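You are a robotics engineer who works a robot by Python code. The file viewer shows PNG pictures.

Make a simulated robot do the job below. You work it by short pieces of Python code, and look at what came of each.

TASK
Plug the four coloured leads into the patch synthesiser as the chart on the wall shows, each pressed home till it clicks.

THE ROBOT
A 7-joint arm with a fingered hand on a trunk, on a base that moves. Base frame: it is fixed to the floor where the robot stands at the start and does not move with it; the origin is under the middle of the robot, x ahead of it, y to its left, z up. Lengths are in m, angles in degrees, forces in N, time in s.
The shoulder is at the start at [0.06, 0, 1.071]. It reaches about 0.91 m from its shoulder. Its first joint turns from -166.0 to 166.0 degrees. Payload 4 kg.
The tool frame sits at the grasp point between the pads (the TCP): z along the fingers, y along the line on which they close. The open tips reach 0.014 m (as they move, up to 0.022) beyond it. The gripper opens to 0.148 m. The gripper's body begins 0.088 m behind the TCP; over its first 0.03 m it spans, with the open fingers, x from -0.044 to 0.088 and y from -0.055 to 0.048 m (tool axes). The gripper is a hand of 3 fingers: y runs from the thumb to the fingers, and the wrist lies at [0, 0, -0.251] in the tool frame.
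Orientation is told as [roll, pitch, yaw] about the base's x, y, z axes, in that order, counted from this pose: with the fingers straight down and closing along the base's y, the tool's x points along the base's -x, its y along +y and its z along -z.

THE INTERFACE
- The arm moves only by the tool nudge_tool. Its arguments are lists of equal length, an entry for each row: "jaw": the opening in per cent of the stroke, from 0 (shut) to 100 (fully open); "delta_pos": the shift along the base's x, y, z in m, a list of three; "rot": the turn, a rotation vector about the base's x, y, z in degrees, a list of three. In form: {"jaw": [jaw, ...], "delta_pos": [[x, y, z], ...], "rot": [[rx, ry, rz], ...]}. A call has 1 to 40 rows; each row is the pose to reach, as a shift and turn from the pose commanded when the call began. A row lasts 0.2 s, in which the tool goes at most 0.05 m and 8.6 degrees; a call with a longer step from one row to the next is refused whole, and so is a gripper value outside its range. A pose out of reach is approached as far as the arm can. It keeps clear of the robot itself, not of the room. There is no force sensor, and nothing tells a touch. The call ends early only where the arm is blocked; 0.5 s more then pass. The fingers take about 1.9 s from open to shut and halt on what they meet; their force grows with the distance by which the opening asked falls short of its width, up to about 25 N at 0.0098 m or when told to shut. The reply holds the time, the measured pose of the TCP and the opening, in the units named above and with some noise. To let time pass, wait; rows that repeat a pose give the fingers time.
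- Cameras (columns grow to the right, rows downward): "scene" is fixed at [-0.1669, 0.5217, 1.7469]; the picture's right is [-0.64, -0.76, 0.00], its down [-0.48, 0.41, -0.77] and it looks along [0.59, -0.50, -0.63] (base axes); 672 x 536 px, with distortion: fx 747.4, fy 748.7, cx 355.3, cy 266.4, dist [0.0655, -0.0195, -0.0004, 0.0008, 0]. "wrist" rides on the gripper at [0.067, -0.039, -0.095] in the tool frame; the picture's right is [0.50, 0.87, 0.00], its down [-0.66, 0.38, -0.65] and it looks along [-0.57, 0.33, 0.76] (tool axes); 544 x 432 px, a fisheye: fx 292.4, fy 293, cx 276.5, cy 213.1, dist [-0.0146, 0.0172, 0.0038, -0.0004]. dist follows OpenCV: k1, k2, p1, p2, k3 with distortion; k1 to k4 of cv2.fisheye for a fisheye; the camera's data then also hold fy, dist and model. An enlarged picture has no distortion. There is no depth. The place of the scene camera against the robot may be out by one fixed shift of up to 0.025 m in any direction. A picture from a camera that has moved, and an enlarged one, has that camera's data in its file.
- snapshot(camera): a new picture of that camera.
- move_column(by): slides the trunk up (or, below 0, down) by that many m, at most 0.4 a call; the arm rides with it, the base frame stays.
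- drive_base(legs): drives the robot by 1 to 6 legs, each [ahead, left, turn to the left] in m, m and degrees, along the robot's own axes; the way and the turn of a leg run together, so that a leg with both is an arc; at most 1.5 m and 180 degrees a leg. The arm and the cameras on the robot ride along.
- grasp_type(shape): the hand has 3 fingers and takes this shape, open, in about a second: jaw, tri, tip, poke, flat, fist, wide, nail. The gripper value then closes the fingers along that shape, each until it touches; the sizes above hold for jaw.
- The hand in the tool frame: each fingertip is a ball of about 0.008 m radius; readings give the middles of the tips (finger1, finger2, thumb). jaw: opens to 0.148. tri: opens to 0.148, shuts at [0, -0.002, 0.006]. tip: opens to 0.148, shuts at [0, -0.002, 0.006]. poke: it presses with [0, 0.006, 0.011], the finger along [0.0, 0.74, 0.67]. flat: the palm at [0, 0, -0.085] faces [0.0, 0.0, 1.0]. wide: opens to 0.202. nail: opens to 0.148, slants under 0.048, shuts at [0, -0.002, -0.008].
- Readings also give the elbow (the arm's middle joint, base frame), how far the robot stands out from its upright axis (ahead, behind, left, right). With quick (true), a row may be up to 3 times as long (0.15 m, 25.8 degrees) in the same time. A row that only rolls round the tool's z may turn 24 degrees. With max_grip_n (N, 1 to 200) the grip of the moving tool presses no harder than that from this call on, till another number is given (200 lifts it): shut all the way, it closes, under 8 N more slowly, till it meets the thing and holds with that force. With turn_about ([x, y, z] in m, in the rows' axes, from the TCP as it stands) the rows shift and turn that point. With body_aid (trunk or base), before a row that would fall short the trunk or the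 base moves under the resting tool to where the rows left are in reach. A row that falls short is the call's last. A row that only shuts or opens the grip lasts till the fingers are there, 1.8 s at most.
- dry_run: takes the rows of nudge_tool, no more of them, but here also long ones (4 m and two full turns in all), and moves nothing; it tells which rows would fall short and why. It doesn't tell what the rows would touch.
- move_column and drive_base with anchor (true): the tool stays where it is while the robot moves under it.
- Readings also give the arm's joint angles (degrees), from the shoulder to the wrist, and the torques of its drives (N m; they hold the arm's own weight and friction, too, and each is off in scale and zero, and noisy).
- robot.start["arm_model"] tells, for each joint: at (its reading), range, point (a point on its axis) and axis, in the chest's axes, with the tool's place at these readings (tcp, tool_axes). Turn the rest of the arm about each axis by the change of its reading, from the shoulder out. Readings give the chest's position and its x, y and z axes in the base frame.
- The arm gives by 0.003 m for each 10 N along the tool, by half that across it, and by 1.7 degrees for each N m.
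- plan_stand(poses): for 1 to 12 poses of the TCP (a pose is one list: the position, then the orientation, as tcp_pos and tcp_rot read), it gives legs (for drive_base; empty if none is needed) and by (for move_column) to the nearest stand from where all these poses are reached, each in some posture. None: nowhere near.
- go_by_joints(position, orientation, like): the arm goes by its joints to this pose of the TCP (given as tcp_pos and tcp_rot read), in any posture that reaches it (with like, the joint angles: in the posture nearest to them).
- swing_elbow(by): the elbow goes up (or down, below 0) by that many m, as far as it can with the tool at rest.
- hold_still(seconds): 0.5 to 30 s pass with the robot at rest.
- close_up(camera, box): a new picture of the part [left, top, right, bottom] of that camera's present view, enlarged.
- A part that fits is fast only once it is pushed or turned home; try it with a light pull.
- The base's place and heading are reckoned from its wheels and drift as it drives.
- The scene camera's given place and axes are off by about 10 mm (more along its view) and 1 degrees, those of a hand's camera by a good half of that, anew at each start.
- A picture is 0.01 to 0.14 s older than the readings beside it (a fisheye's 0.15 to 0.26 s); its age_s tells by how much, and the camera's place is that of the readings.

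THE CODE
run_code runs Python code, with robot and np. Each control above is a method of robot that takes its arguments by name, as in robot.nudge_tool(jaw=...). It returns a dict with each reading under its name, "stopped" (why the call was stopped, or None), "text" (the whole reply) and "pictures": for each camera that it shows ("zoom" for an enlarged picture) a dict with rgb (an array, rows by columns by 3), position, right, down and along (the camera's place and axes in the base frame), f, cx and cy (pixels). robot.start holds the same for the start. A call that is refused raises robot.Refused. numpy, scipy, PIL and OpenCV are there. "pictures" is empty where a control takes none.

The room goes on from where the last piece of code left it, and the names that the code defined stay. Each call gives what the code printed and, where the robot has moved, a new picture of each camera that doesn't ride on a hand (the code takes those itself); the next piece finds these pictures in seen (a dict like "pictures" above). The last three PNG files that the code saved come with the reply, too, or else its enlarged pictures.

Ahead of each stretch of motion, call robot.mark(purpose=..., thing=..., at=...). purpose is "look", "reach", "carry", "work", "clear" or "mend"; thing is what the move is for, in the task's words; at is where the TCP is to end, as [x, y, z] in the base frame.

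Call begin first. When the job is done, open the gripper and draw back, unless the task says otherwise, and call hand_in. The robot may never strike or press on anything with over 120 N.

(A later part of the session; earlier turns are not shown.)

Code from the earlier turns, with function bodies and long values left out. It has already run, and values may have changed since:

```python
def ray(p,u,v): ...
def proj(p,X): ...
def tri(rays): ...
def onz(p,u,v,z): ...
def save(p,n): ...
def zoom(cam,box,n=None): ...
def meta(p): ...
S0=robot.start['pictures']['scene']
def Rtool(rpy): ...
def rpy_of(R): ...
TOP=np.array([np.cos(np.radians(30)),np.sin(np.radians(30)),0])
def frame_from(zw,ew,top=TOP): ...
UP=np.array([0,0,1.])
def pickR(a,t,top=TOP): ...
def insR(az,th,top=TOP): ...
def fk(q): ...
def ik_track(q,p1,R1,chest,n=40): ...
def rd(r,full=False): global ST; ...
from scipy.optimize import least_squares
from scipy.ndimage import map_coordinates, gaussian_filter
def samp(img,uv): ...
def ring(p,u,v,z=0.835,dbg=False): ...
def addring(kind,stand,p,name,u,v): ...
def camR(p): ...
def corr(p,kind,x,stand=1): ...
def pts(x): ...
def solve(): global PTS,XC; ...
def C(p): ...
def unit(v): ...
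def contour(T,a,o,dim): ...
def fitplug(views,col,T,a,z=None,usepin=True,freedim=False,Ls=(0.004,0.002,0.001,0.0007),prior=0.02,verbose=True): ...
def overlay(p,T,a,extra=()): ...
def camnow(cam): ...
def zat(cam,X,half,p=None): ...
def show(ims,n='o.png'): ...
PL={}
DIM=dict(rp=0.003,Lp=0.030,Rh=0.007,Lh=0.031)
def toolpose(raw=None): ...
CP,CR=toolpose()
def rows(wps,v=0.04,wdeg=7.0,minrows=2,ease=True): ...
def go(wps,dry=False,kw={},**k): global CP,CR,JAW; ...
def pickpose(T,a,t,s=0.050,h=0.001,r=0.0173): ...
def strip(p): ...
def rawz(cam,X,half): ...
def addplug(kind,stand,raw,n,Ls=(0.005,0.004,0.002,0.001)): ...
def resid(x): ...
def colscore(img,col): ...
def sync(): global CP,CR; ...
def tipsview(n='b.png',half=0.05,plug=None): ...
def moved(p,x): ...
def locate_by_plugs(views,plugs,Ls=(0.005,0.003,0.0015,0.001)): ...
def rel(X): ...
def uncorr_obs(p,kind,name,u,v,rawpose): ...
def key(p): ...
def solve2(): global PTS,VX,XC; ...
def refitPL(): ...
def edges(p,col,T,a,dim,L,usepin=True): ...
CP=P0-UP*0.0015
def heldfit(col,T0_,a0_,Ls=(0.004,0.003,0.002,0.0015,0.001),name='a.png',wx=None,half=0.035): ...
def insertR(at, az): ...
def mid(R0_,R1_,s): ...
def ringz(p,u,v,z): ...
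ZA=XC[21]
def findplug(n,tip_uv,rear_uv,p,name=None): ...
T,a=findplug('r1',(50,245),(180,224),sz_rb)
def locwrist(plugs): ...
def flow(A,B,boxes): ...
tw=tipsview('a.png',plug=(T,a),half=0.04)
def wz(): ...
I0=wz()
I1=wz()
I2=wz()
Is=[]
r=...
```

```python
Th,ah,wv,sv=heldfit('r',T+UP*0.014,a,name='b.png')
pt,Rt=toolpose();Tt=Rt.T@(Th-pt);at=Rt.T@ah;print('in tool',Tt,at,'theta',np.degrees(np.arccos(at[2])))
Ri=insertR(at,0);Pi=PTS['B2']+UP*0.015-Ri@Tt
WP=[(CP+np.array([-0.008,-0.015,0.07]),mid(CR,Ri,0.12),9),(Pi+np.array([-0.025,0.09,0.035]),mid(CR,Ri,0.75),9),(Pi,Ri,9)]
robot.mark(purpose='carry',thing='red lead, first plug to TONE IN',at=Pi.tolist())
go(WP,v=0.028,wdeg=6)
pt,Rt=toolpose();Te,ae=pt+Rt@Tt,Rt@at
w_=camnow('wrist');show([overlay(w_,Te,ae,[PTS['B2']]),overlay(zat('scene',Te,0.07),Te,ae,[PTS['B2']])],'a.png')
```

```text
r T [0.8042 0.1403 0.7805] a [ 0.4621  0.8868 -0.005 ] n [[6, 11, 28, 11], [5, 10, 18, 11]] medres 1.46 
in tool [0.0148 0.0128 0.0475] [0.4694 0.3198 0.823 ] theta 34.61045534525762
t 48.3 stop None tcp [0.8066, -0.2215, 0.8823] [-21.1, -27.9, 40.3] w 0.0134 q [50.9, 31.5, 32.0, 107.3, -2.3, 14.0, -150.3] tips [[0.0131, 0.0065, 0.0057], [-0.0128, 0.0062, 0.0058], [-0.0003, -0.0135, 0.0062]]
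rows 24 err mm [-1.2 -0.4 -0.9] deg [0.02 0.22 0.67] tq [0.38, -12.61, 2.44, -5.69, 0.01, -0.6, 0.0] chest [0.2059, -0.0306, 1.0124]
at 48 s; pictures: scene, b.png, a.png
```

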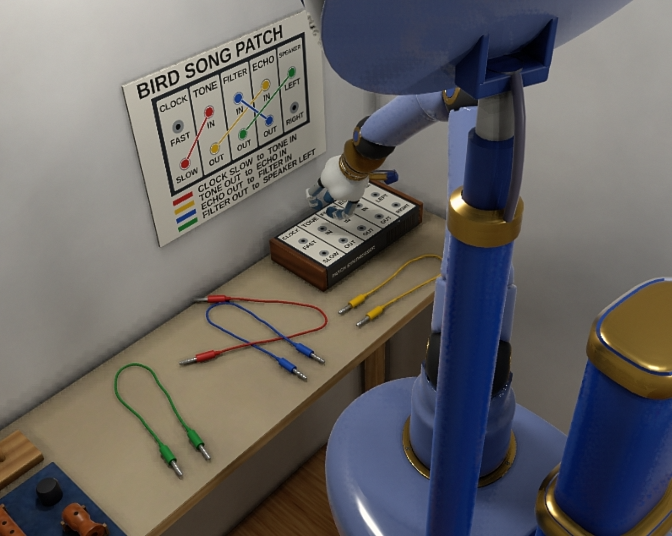

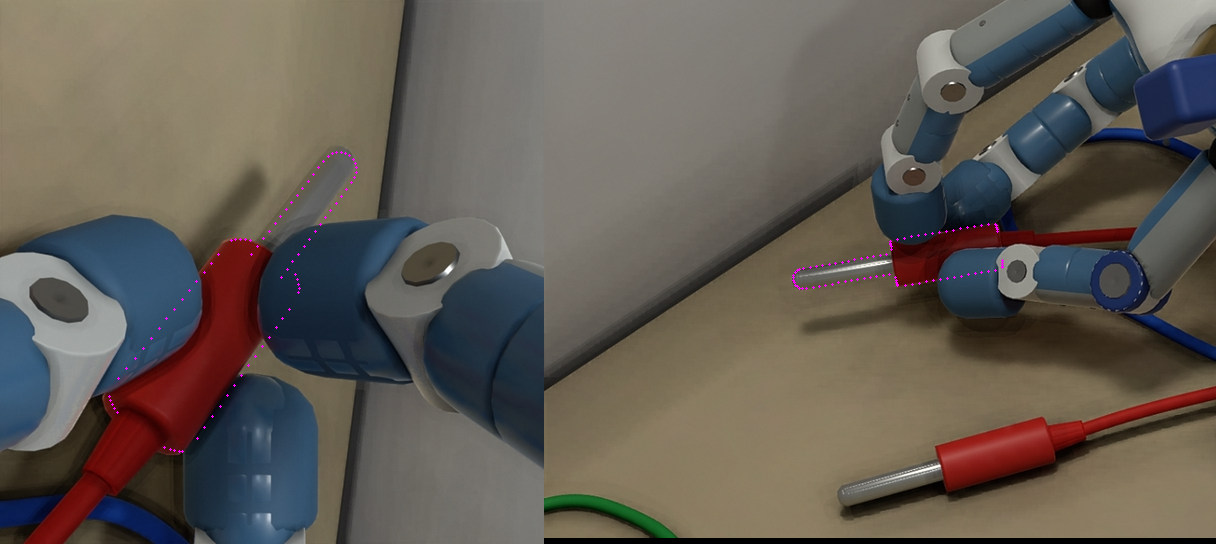

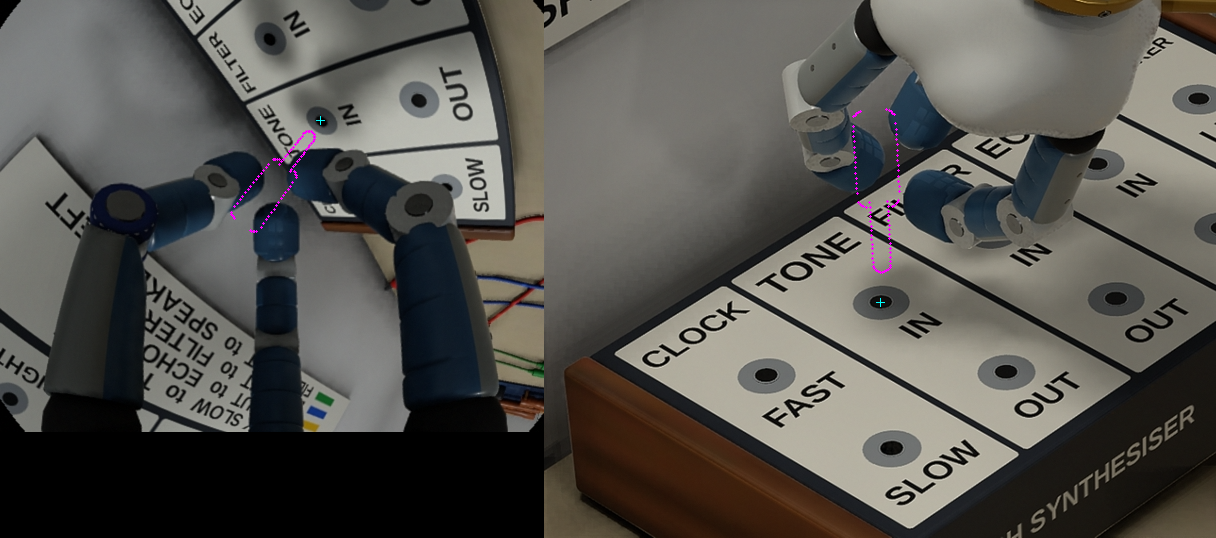

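```python
z_=zoom('scene',[170,260,350,400],'a.png')
sz_=C(z_)
# wall foot line on the bench
for uv in [(20,416),(100,362),(190,303),(262,258)]: print(onz(C(S0),*uv,ZA-0.007))
```

```text
[0.8043 0.419  0.7609]
[0.8301 0.2698 0.7609]
[0.8598 0.0732 0.7609]
[ 0.8817 -0.1081  0.7609]
at 48 s; pictures: a.png
```

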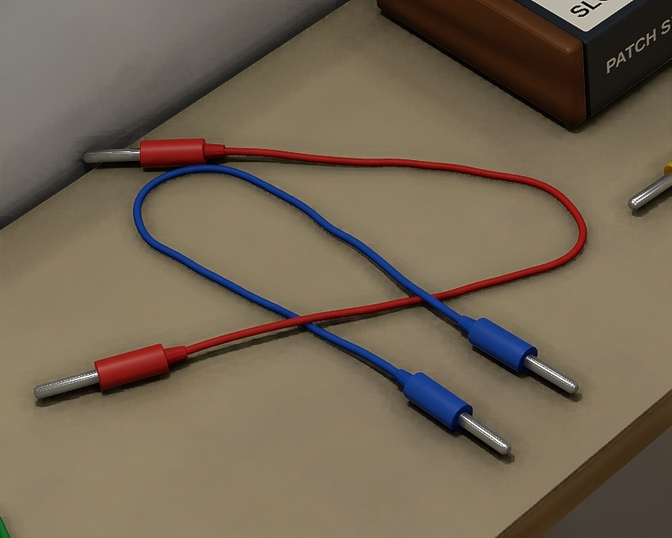

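```python
n='y1';T,a=PL[n];sv=zat('scene',T-a*0.035,0.04);T,a=fitplug([sv],'y',T,a,z=ZA,Ls=(0.003,0.002,0.001));PL[n]=(T,a);n_=np.cross(UP,a)
sv=zat('scene',PL['y2'][0]-a*0.035,0.04);PL['y2']=fitplug([sv],'y',*PL['y2'],z=ZA,Ls=(0.003,0.002,0.001))
Pp,Rp=pickpose(T,a,57,s=0.048,h=0.0,r=0.0157)
Pp=Pp-np.array([-0.0015,0.0,0.0008])
WP=[(np.array([0.70,-0.19,0.885]),mid(CR,Rp,0.6),15),(Pp+UP*0.035-a*0.005,Rp,18),(Pp+UP*0.007,Rp,18,0.015)]
q=np.array(ST['joint angles'])
for w_ in WP:
    q,e,el,wr=ik_track(q,w_[0],w_[1],np.array(ST['chest position']),n=15);print(q.round(0),e,el,wr)
robot.mark(purpose='reach',thing='yellow lead, first plug',at=Pp.tolist())
go(WP)
(pt,Rt),wv=locwrist([('y',PL['y1']),('y',PL['y2'])])
print(pt-CP,[rel(pt+Rt@f_) for f_ in np.array(ST['fingertips'])])
tw=tipsview('a.png',plug=(T,a),half=0.04);print([rel(x) for x in tw])
```

```text
y T [ 0.6449 -0.1183  0.7679] a [-0.0803  0.9968  0.    ] n [[28, 20, 26, 11]] medres 0.9 
y T [ 0.5982 -0.122   0.7679] a [-0.0781  0.9969  0.    ] n [[28, 20, 26, 11]] medres 0.9 
[  45.   38.   19.   88.   13.   70. -107.] 4.848140441388909e-07 [ 0.4385 -0.1875  1.258 ] [ 0.702  -0.3053  1.1075]
[ 48.  56.  11.  85.  29.  85. -88.] 5.755788354932915e-07 [ 0.4705 -0.249   1.171 ] [ 0.6676 -0.3814  0.9485]
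[ 46.  59.   8.  85.  30.  83. -91.] 5.882857224715084e-07 [ 0.4813 -0.2492  1.1555] [ 0.6672 -0.3764  0.9205]
t 52.6 stop None tcp [0.6495, -0.1678, 0.784] [38.3, 46.5, -38.1] w 0.0266 q [49.4, 59.3, 12.6, 84.7, 27.7, 81.7, -89.2] tips [[0.0179, 0.0104, 0.0063], [-0.0181, 0.0107, 0.0061], [0.0003, -0.0214, 0.0057]]
rows 20 err mm [-0.1 -0.5 -1.1] deg [ 0.41 -0.42  0.09] tq [0.13, -17.21, 1.55, -3.57, 0.5, 0.73, 0.04] chest [0.2054, -0.031, 1.013]
shift mm [-3.14  0.44  2.1 ] deg [ 0.21 -0.23  0.19] med 0.49 [39, 47]
[-0.0032  0.0004  0.0015] [array([-0.0318,  0.0018,  0.0317]), array([-0.0485, -0.0168,  0.0058]), array([-0.0491,  0.0202,  0.0055])]
tipsW [[0.6488, -0.151, 0.797], [0.6686, -0.1664, 0.7711], [0.6317, -0.1698, 0.7709]]
[array([-0.0329, -0.0012,  0.029 ]), array([-0.0498, -0.0197,  0.0032]), array([-0.0503,  0.0173,  0.003 ])]
at 53 s; pictures: scene, a.png
```

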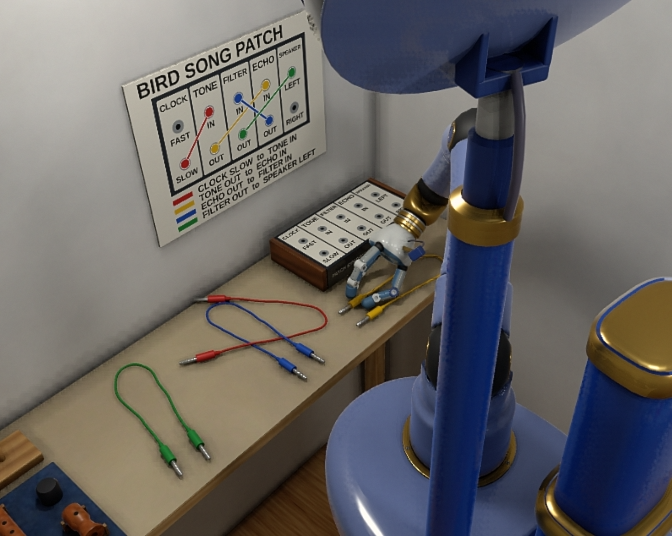

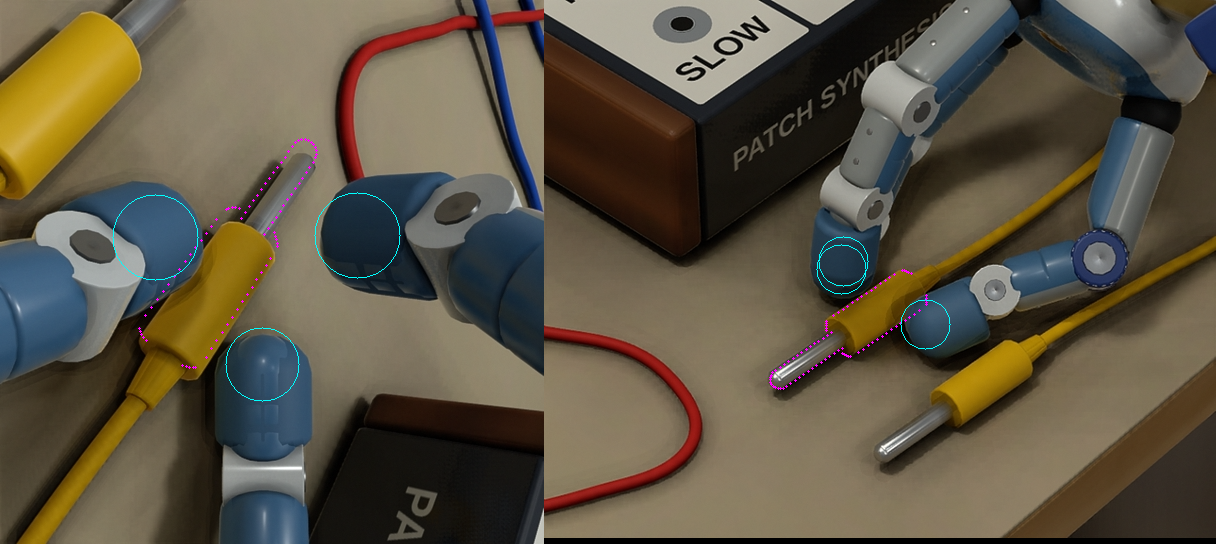

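```python
go([(CP-UP*0.0065-n_*0.001,CR,18)],v=0.004)
r=rd(robot.nudge_tool(jaw=[12,9,9,9],delta_pos=[[0,0,0]]*4,rot=[[0,0,0]]*4,max_grip_n=7));JAW=9
I0=wz()
robot.mark(purpose='carry',thing='yellow lead, first plug to ECHO IN',at=[0.825,-0.325,0.88])
go([(CP+UP*0.02,CR,9)],v=0.006);I1=wz()
r=rd(robot.hold_still(seconds=1.0));I2=wz()
show([I0,I1,I2],'a.png')
tw=tipsview('b.png',plug=None,half=0.04)
```

```text
t 53.5 stop None tcp [0.6498, -0.1677, 0.7796] [38.3, 46.5, -38.1] w 0.0267 q [49.3, 60.0, 12.6, 84.2, 27.6, 81.6, -89.2] tips [[0.0179, 0.0104, 0.0063], [-0.0181, 0.0107, 0.0061], [0.0001, -0.0197, 0.0048]]
rows 2 err mm [-2. -0.  3.] deg [ 0.42 -0.3   0.06] tq [-0.49, -14.61, 1.23, -4.37, 0.28, -0.76, -0.03] chest [0.2047, -0.0302, 1.0124]
t 54.9 stop None tcp [0.6505, -0.1672, 0.7785] [38.4, 46.3, -38.3] w 0.0206 q [49.3, 60.1, 12.6, 84.2, 27.6, 81.4, -89.3] tips [[0.012, 0.0079, 0.0045], [-0.0129, 0.008, 0.0049], [-0.0005, -0.0164, 0.0051]]
t 56.0 stop None tcp [0.6497, -0.1668, 0.7975] [38.2, 46.3, -38.3] w 0.0206 q [49.5, 57.5, 12.9, 85.4, 27.8, 82.4, -88.4] tips [[0.012, 0.0079, 0.0045], [-0.0124, 0.0073, 0.004], [-0.0005, -0.0164, 0.0051]]
rows 4 err mm [-0.7 -0.7  0.1] deg [ 0.17 -0.5  -0.05] tq [0.23, -16.23, 1.64, -4.15, 0.52, 0.88, 0.1] chest [0.2052, -0.0302, 1.0123]
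t 57.0 stop None tcp [0.6498, -0.1669, 0.7974] [38.3, 46.4, -38.2] w 0.0206 q [49.5, 57.6, 12.9, 85.3, 27.8, 82.5, -88.4] tips [[0.012, 0.0079, 0.0045], [-0.0127, 0.0066, 0.0045], [-0.0005, -0.0164, 0.0051]]
tipsW [[0.6505, -0.1561, 0.8071], [0.6628, -0.167, 0.7887], [0.6369, -0.1691, 0.7874]]
at 57 s; pictures: scene, a.png, b.png
```

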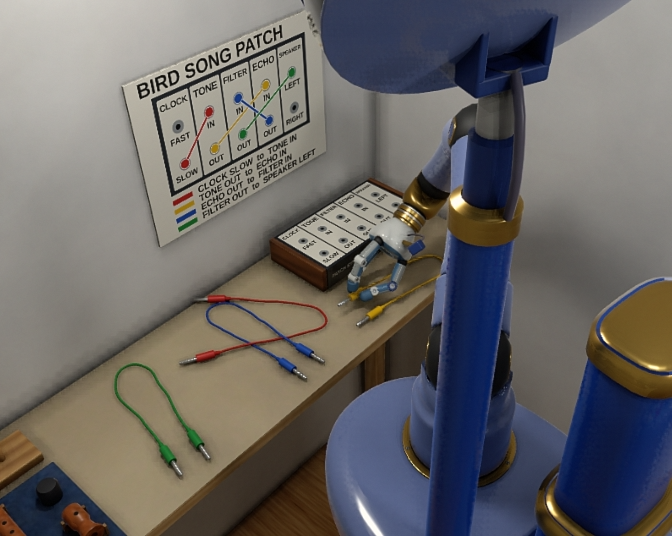

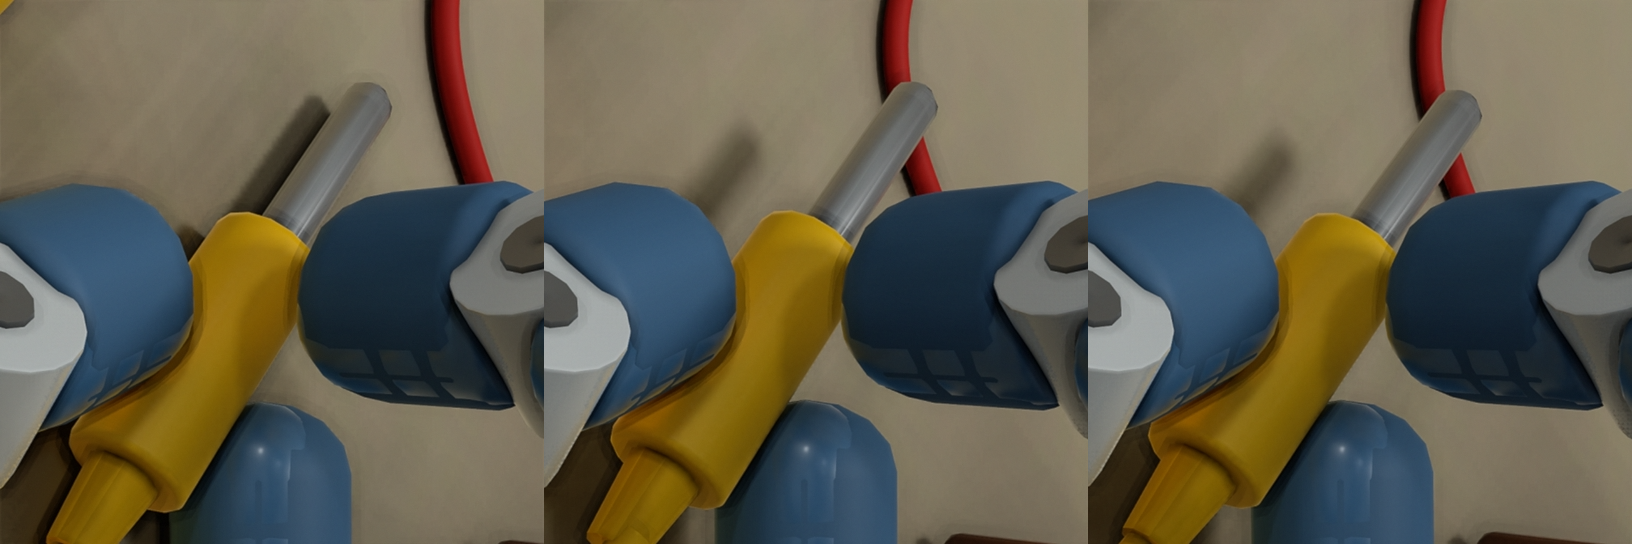

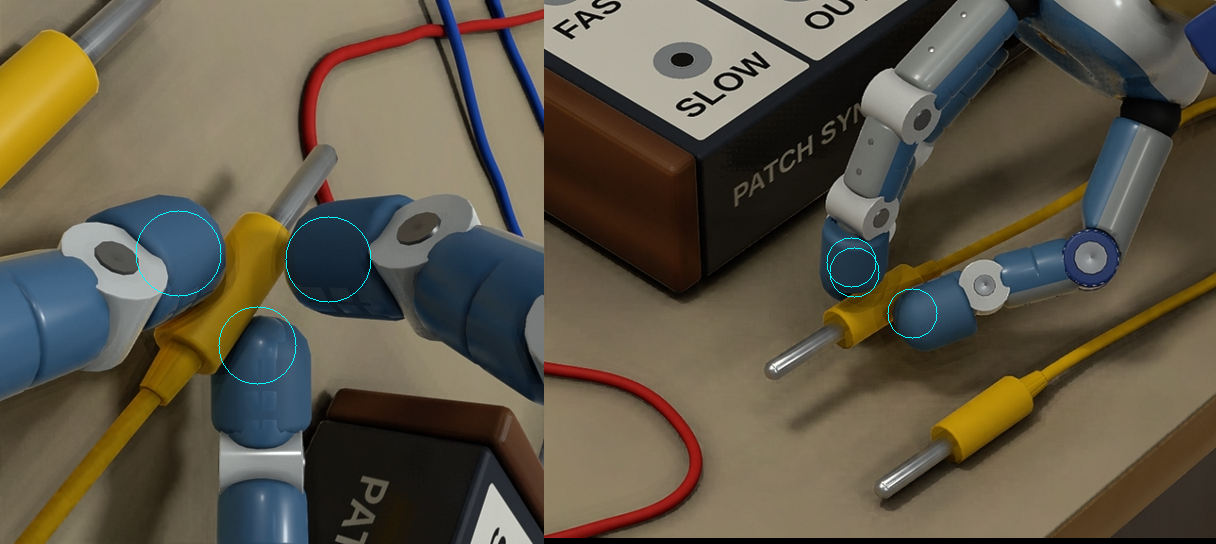

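```python
Th,ah,wv,sv=heldfit('y',T+UP*0.018,a,name='b.png')
pt,Rt=toolpose();Tt=Rt.T@(Th-pt);at=Rt.T@ah;print('in tool',Tt,at,'theta',np.degrees(np.arccos(at[2])))
Ri=insertR(at,0);Pi=PTS['B4']+UP*0.015-Ri@Tt;Rstart=CR.copy()
go([(CP+np.array([0.005,-0.015,0.05]),mid(Rstart,Ri,0.2),9)],v=0.015,wdeg=5);I3=wz()
show([I2,I3,zat('scene',CP,0.12)['rgb']],'a.png')
```

```text
y T [ 0.6438 -0.1192  0.7891] a [-0.146   0.9832  0.1096] n [[4, 13, 24, 10], [1, 9, 17, 2]] medres 1.14 
in tool [0.0183 0.007  0.0456] [0.5787 0.2581 0.7737] theta 39.31640423251079
t 58.6 stop None tcp [0.655, -0.1823, 0.8468] [33.9, 26.1, -29.2] w 0.0178 q [49.1, 43.8, 15.1, 91.6, 21.5, 75.3, -99.3] tips [[0.0105, 0.0058, 0.0041], [-0.0125, 0.0069, 0.0049], [-0.0005, -0.0164, 0.0051]]
rows 6 err mm [-0.3 -0.9 -0.5] deg [ 0.17 -0.53  0.3 ] tq [-0.3, -14.97, 1.41, -4.94, 0.54, 0.69, 0.08] chest [0.2052, -0.0303, 1.0123]
at 59 s; pictures: scene, b.png, a.png
```

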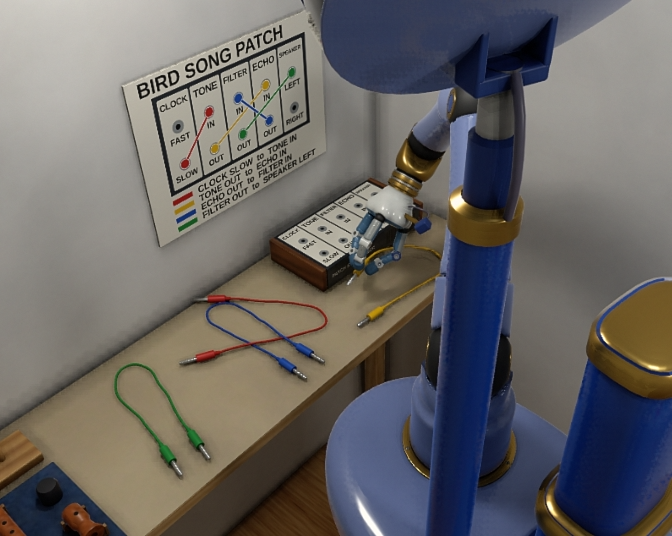

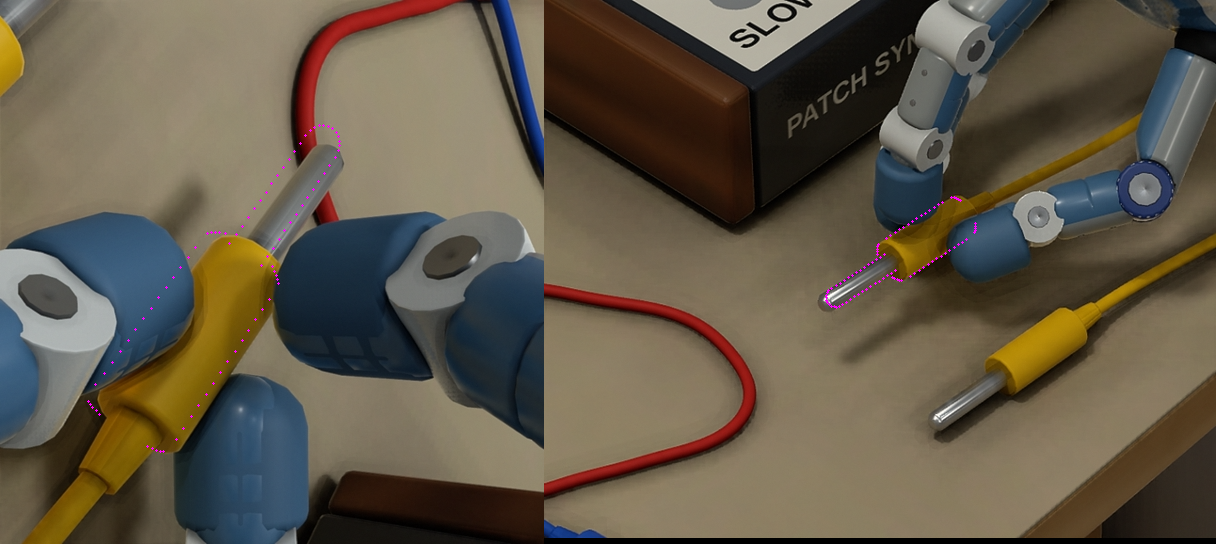

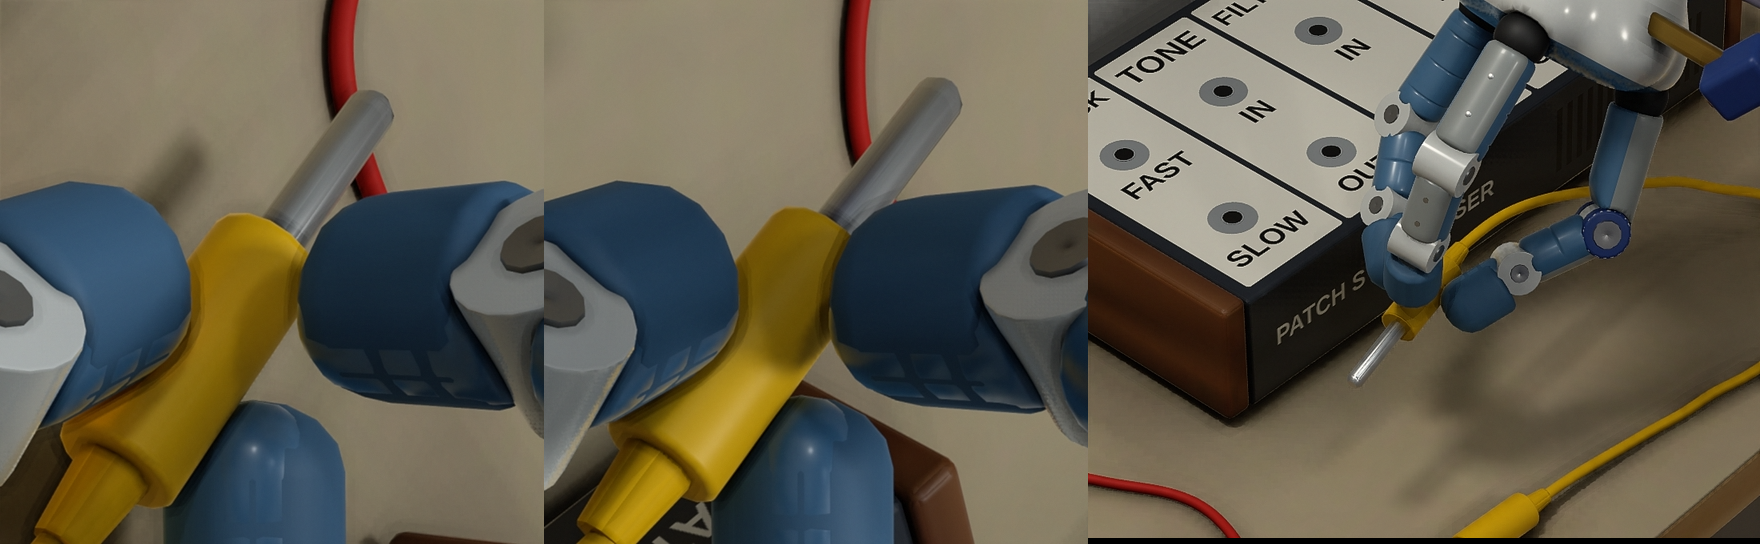

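```python
def fit2(sv,wv,col,T,a,sig=0.003,Ls=(0.004,0.003,0.002,0.0012,0.0008),verbose=True,sh0=None):
    T=np.array(T,float);a=unit(a);sh=np.zeros(3) if sh0 is None else np.array(sh0);sig=np.ones(3)*sig
    for L in Ls:
        views=[(sv,0),(wv,1)] if sv is not None else [(wv,1)]
        ED=[edges(p,col,T-sh*k,a,DIM,L,L<=0.0031) for p,k in views]
        RY=[np.array([ray(p,*e)[1] for e in E]) for (p,k),(E,ok,K) in zip(views,ED)]
        b1=unit(np.cross(a,UP if abs(a[2])<0.9 else [1,0,0]));b2=np.cross(a,b1)
        def un(x): return T+x[:3],unit(a+b1*x[3]/0.04+b2*x[4]/0.04),sh+x[5:8]
        def rs(x):
            TT,aa,s_=un(x);r=[]
            for (p,k),(E,ok,K),D in zip(views,ED,RY):
                o=p['position']+s_*k;X,N,_=contour(TT,aa,o,DIM);W_=X-o;e=D*np.sum(W_*D,1)[:,None]-W_
                r+=list(np.sum(e*N,1)[ok]/(0.00015 if k else 0.00025))
            return np.r_[r,s_/sig,x[:5]/0.02]
        f=least_squares(rs,np.zeros(8),loss='soft_l1' if L>0.0025 else 'cauchy',f_scale=max(1,L/0.0008),x_scale=1e-3,max_nfev=15)
        T,a,sh=un(f.x)
    if verbose: print(col,'T',T.round(4),'a',a.round(4),'shift',(sh*1e3).round(1),'n',[[int((ok&(K==k)).sum()) for k in range(4)] for E,ok,K in ED],'med',np.median(abs(f.fun)).round(2))
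    return T,a,sh
def inhand(col,Tt,at,name='a.png'):
    pt,Rt=toolpose();T_,a_=pt+Rt@Tt,Rt@at
    sv=zat('scene',T_-a_*0.025,0.035);wv=C(zoom('wrist',[200,90,370,260]))
    T_,a_,sh=fit2(sv,wv,col,T_,a_)
    show([overlay(wv,T_-sh,a_),overlay(sv,T_,a_)],name)
    Tt=Rt.T@(T_-sh-pt);at=Rt.T@a_;up=unit(TOP-at*(TOP@at));lat=np.cross(up,at)
    print('tool',Tt,at,'theta',np.degrees(np.arccos(at[2])).round(1))
    for f_ in np.array(ST['fingertips']):
        X=f_-Tt;print('  s %.4f lat %.4f h %.4f D %.4f'%(-X@at,X@lat,X@up,np.linalg.norm(np.cross(X,at))))
    return Tt,at
Tt,at=inhand('y',np.array([0.017,0.011,0.046]),unit([0.52,0.30,0.8]))
```

```text
y T [ 0.6443 -0.1387  0.826 ] a [-0.2697  0.9444 -0.1879] shift [-1.9 -0.8 -1. ] n [[10, 11, 26, 11], [8, 15, 20, 11]] med 0.45
tool [0.0185 0.011  0.0452] [0.5423 0.3086 0.7815] theta 38.6
  s 0.0381 lat 0.0006 h 0.0182 D 0.0182
  s 0.0496 lat -0.0118 h 0.0026 D 0.0121
  s 0.0501 lat 0.0144 h 0.0014 D 0.0144
at 59 s; pictures: a.png
```

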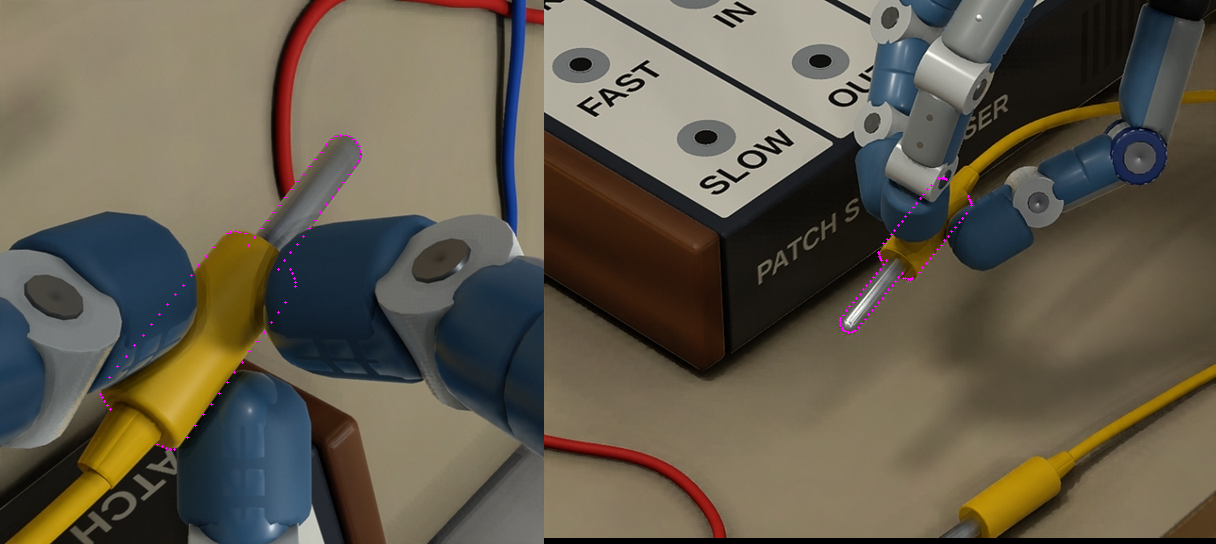

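```python
r=rd(robot.nudge_tool(jaw=[9]*3,delta_pos=[[0,0,0]]*3,rot=[[0,0,0]]*3,max_grip_n=12));I4=wz()
Tt,at=inhand('y',Tt,at,'b.png')
show([I3,I4],'a.png')
```

```text
t 59.7 stop None tcp [0.655, -0.1822, 0.8467] [34.1, 26.2, -29.2] w 0.0162 q [49.1, 43.8, 15.1, 91.5, 21.5, 75.3, -99.2] tips [[0.0091, 0.0053, 0.0036], [-0.0108, 0.0083, 0.0048], [0.0002, -0.0154, 0.0056]]
y T [ 0.6433 -0.1377  0.8278] a [-0.2851  0.9415 -0.1798] shift [-1.8 -0.2 -0.3] n [[11, 12, 26, 11], [7, 13, 22, 11]] med 0.41
tool [0.02   0.011  0.0444] [0.5559 0.3001 0.7752] theta 39.2
  s 0.0394 lat 0.0004 h 0.0162 D 0.0162
  s 0.0487 lat -0.0122 h 0.0035 D 0.0127
  s 0.0490 lat 0.0138 h 0.0008 D 0.0138
at 60 s; pictures: scene, b.png, a.png
```

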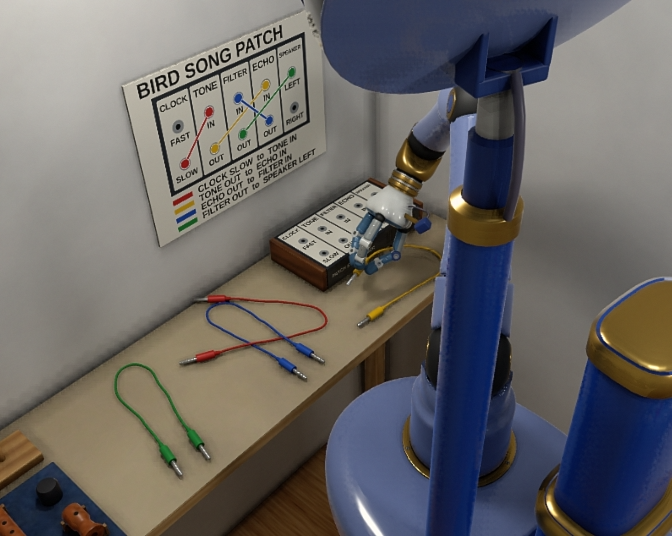

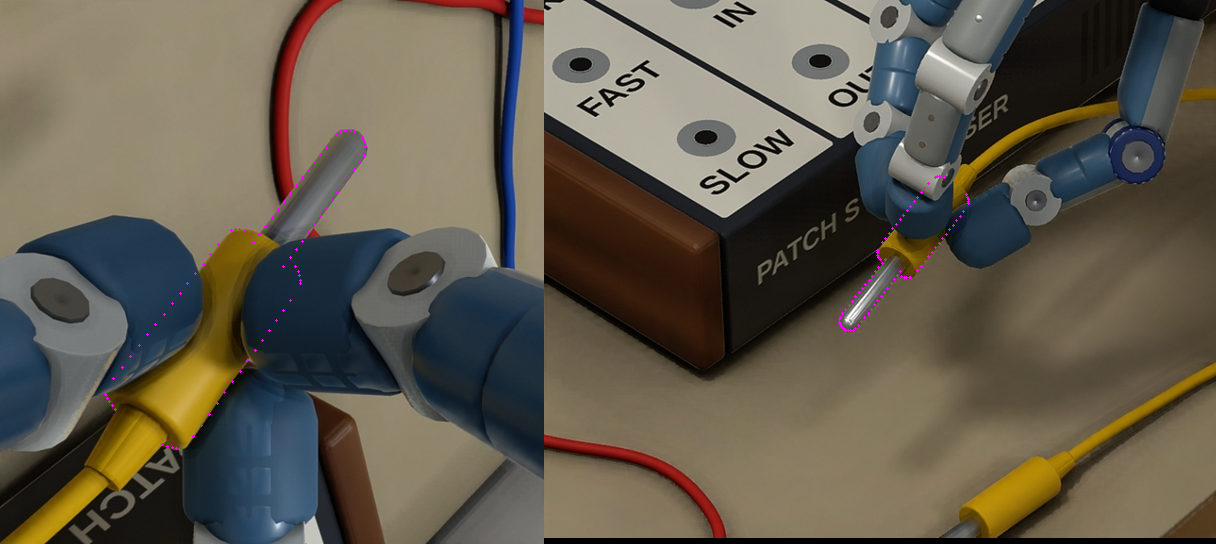

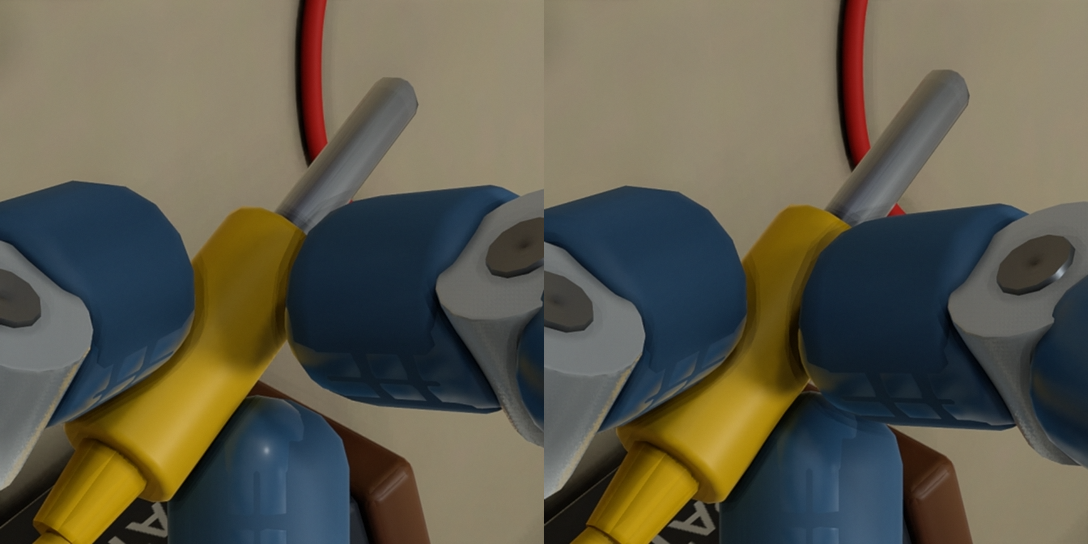

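```python
Ri=insertR(at,0);Pi=PTS['B4']+UP*0.015-Ri@Tt;Rstart=CR.copy();print(Pi)
go([(np.array([0.69,-0.225,0.895]),mid(Rstart,Ri,0.45),9)],v=0.02,wdeg=5);I5=wz()
show([I4,I5,zat('scene',CP,0.14)['rgb']],'a.png')
Tt,at=inhand('y',Tt,at,'b.png')
```

```text
[ 0.8224 -0.3261  0.8801]
t 62.2 stop None tcp [0.6888, -0.2261, 0.8952] [18.9, -7.7, -8.7] w 0.0162 q [50.9, 28.3, 20.2, 99.8, 13.4, 55.2, -123.4] tips [[0.0092, 0.0064, 0.003], [-0.0131, 0.0069, 0.0051], [0.0002, -0.0154, 0.0056]]
rows 10 err mm [-0.7  0.3  0.6] deg [ 0.29 -0.17  0.43] tq [0.15, -13.23, 1.14, -5.47, 0.39, 0.08, 0.07] chest [0.2053, -0.0305, 1.0118]
y T [ 0.6778 -0.2027  0.8525] a [-0.464   0.6103 -0.642 ] shift [ 0.9 -6.3 -2.9] n [[4, 11, 27, 10], [9, 12, 21, 11]] med 0.82
tool [0.0217 0.0125 0.044 ] [0.6312 0.3221 0.7056] theta 45.1
  s 0.0388 lat 0.0011 h 0.0192 D 0.0193
  s 0.0513 lat -0.0105 h 0.0047 D 0.0115
  s 0.0497 lat 0.0154 h 0.0037 D 0.0158
at 63 s; pictures: scene, a.png, b.png
```

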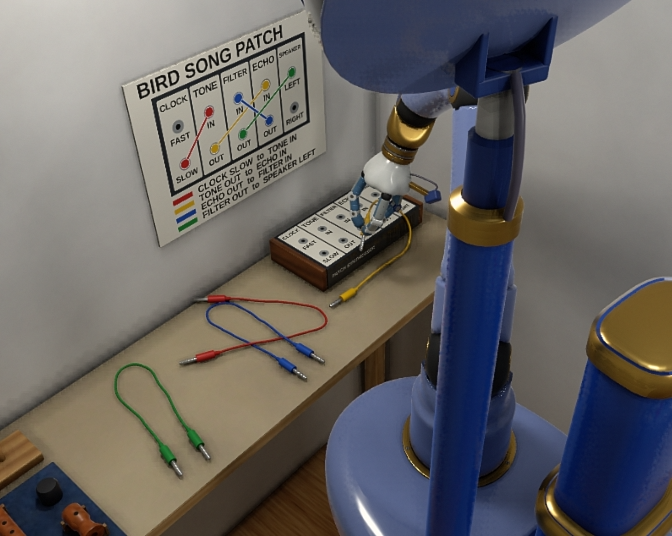

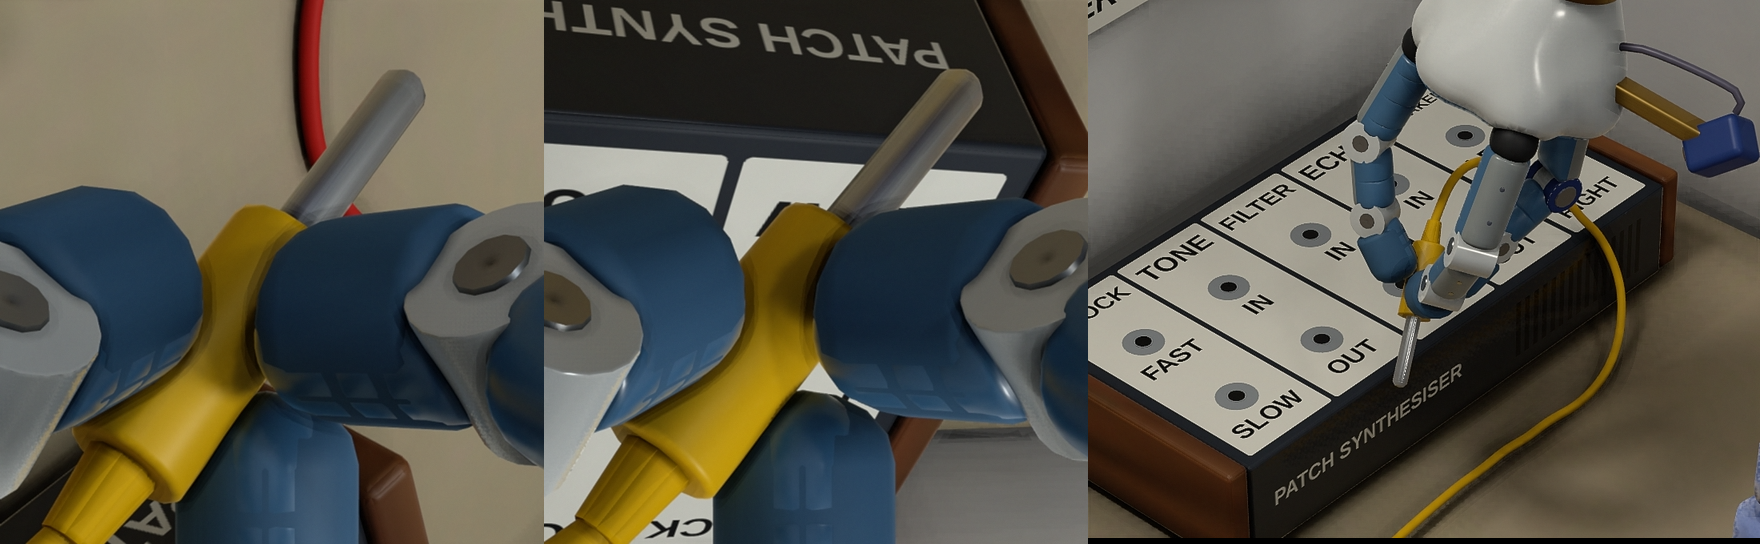

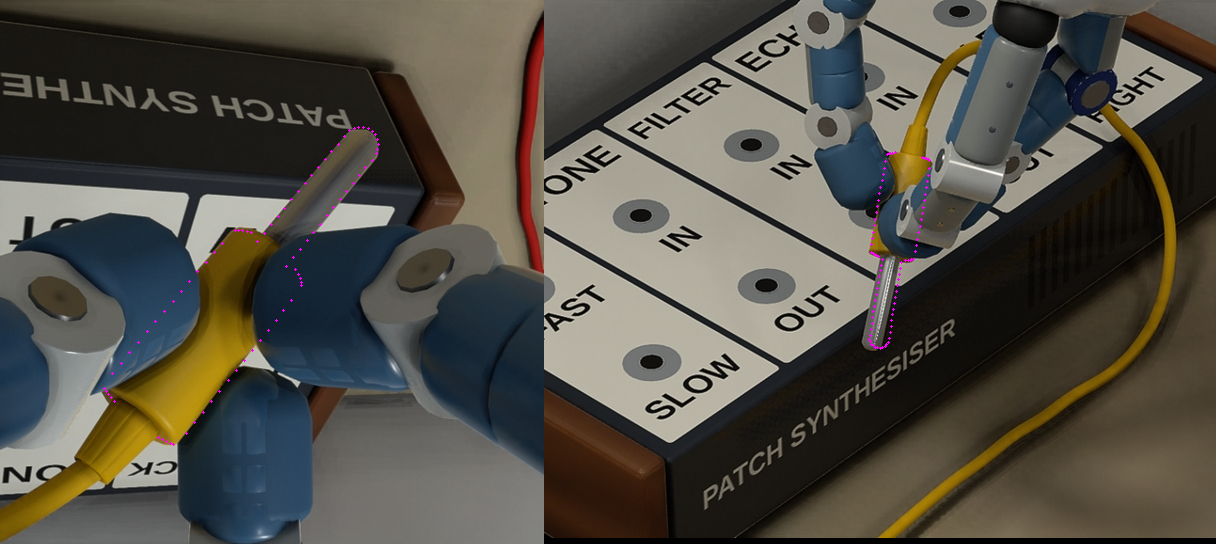

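```python
def edges(p,col,T,a,dim,L,usepin=True):
    X,N,K=contour(T,a,p['position'],dim)
    if '_cs'+col not in p: p['_cs'+col]=gaussian_filter(colscore(p['rgb'],col),0.8);p['_g']=gaussian_filter(p['rgb'].astype(float),(0.7,0.7,0))
    ts=np.linspace(-L,L,41);uv=proj(p,(X[:,None]+N[:,None]*ts[None,:,None]).reshape(-1,3)).reshape(len(X),-1,2)
    cs=samp(p['_cs'+col],uv);I=samp(p['_g'],uv);H,Wd=p['rgb'].shape[:2]
    E=[];ok=[];w=max(1,int(round(0.00035/(ts[1]-ts[0]))))
    for i in range(len(X)):
        good=(uv[i].min()>1 and uv[i,:,0].max()<Wd-2 and uv[i,:,1].max()<H-2)
        Io=I[i,-4:].mean(0);finger=(Io[2]>Io[0]*1.35+3 and Io[1]>Io[0]*1.15)
        if K[i]<2:
            G=-np.gradient(cs[i]);good&=cs[i,:6].mean()>0.6 and cs[i,-6:].mean()<0.4 and not finger
            k=int(np.argmin(abs(cs[i]-0.5)-G))
        else:
            good&=usepin and cs[i].max()<0.5 and not finger
            ch=I[i]/(I[i].sum(1,keepdims=True)+15);lg=np.log(I[i].sum(1)+20)
            if AIR:
                d=np.linalg.norm(ch-ch[-3:].mean(0),axis=1)*6+abs(lg-lg[-3:].mean())
                idx=np.nonzero(d>0.12)[0]
                if len(idx)==0 or idx[-1]>37: k=20;good=False
                else:
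                    k0=idx[-1];top=d[max(0,k0-2*w):k0+1].max();k=int(np.nonzero(d[:k0+1]>=min(top*0.5,top))[0][-1])
            else:
                G=np.linalg.norm(np.gradient(ch,axis=0),axis=1)*12+0.1*abs(np.gradient(lg))
                k=int(np.argmax(G*np.exp(-0.5*(ts/L)**2)));good&=G[k]*40/(2*L)*0.0003>0.04
        E.append(uv[i,k]);ok.append(good)
    return np.array(E),np.array(ok),K
AIR=True
Tt,at=inhand('y',np.array([0.021,0.011,0.0444]),unit([0.57,0.30,0.77]),'b.png')
Ri=insertR(at,0);Pi=PTS['B4']+UP*0.014-Ri@Tt;Rstart=CR.copy();print(Pi)
go([(Pi+np.array([-0.035,0.025,0.02]),mid(Rstart,Ri,0.75),9),(Pi,Ri,9)],v=0.02,wdeg=5);I6=wz()
pt,Rt=toolpose();Te,ae=pt+Rt@Tt,Rt@at
show([I6,overlay(camnow('wrist'),Te,ae,[PTS['B4']]),overlay(zat('scene',Te,0.1),Te,ae,[PTS['B4']])],'a.png')
```

```text
y T [ 0.6627 -0.1896  0.8663] a [-0.4355  0.6185 -0.6541] shift [-14.2   7.1  10.5] n [[3, 9, 21, 10], [11, 12, 22, 11]] med 0.82
tool [0.0216 0.0124 0.0436] [0.6061 0.3288 0.7243] theta 43.6
  s 0.0389 lat -0.0000 h 0.0180 D 0.0180
  s 0.0507 lat -0.0116 h 0.0029 D 0.0120
  s 0.0496 lat 0.0143 h 0.0024 D 0.0145
[ 0.8208 -0.3265  0.879 ]
t 65.4 stop None tcp [0.82, -0.3277, 0.8789] [-24.6, -36.9, 37.4] w 0.014 q [69.2, 44.2, 44.1, 98.6, -3.3, 12.0, -159.7] tips [[0.0085, 0.0052, 0.0031], [-0.0113, 0.0081, 0.0056], [-0.0003, -0.0147, 0.0065]]
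rows 12 err mm [-0.7 -0.   0.4] deg [-0.42  0.18  0.34] tq [0.62, -14.49, 4.14, -4.99, 0.19, -0.63, -0.04] chest [0.2048, -0.031, 1.0092]
at 65 s; pictures: scene, b.png, a.png
```

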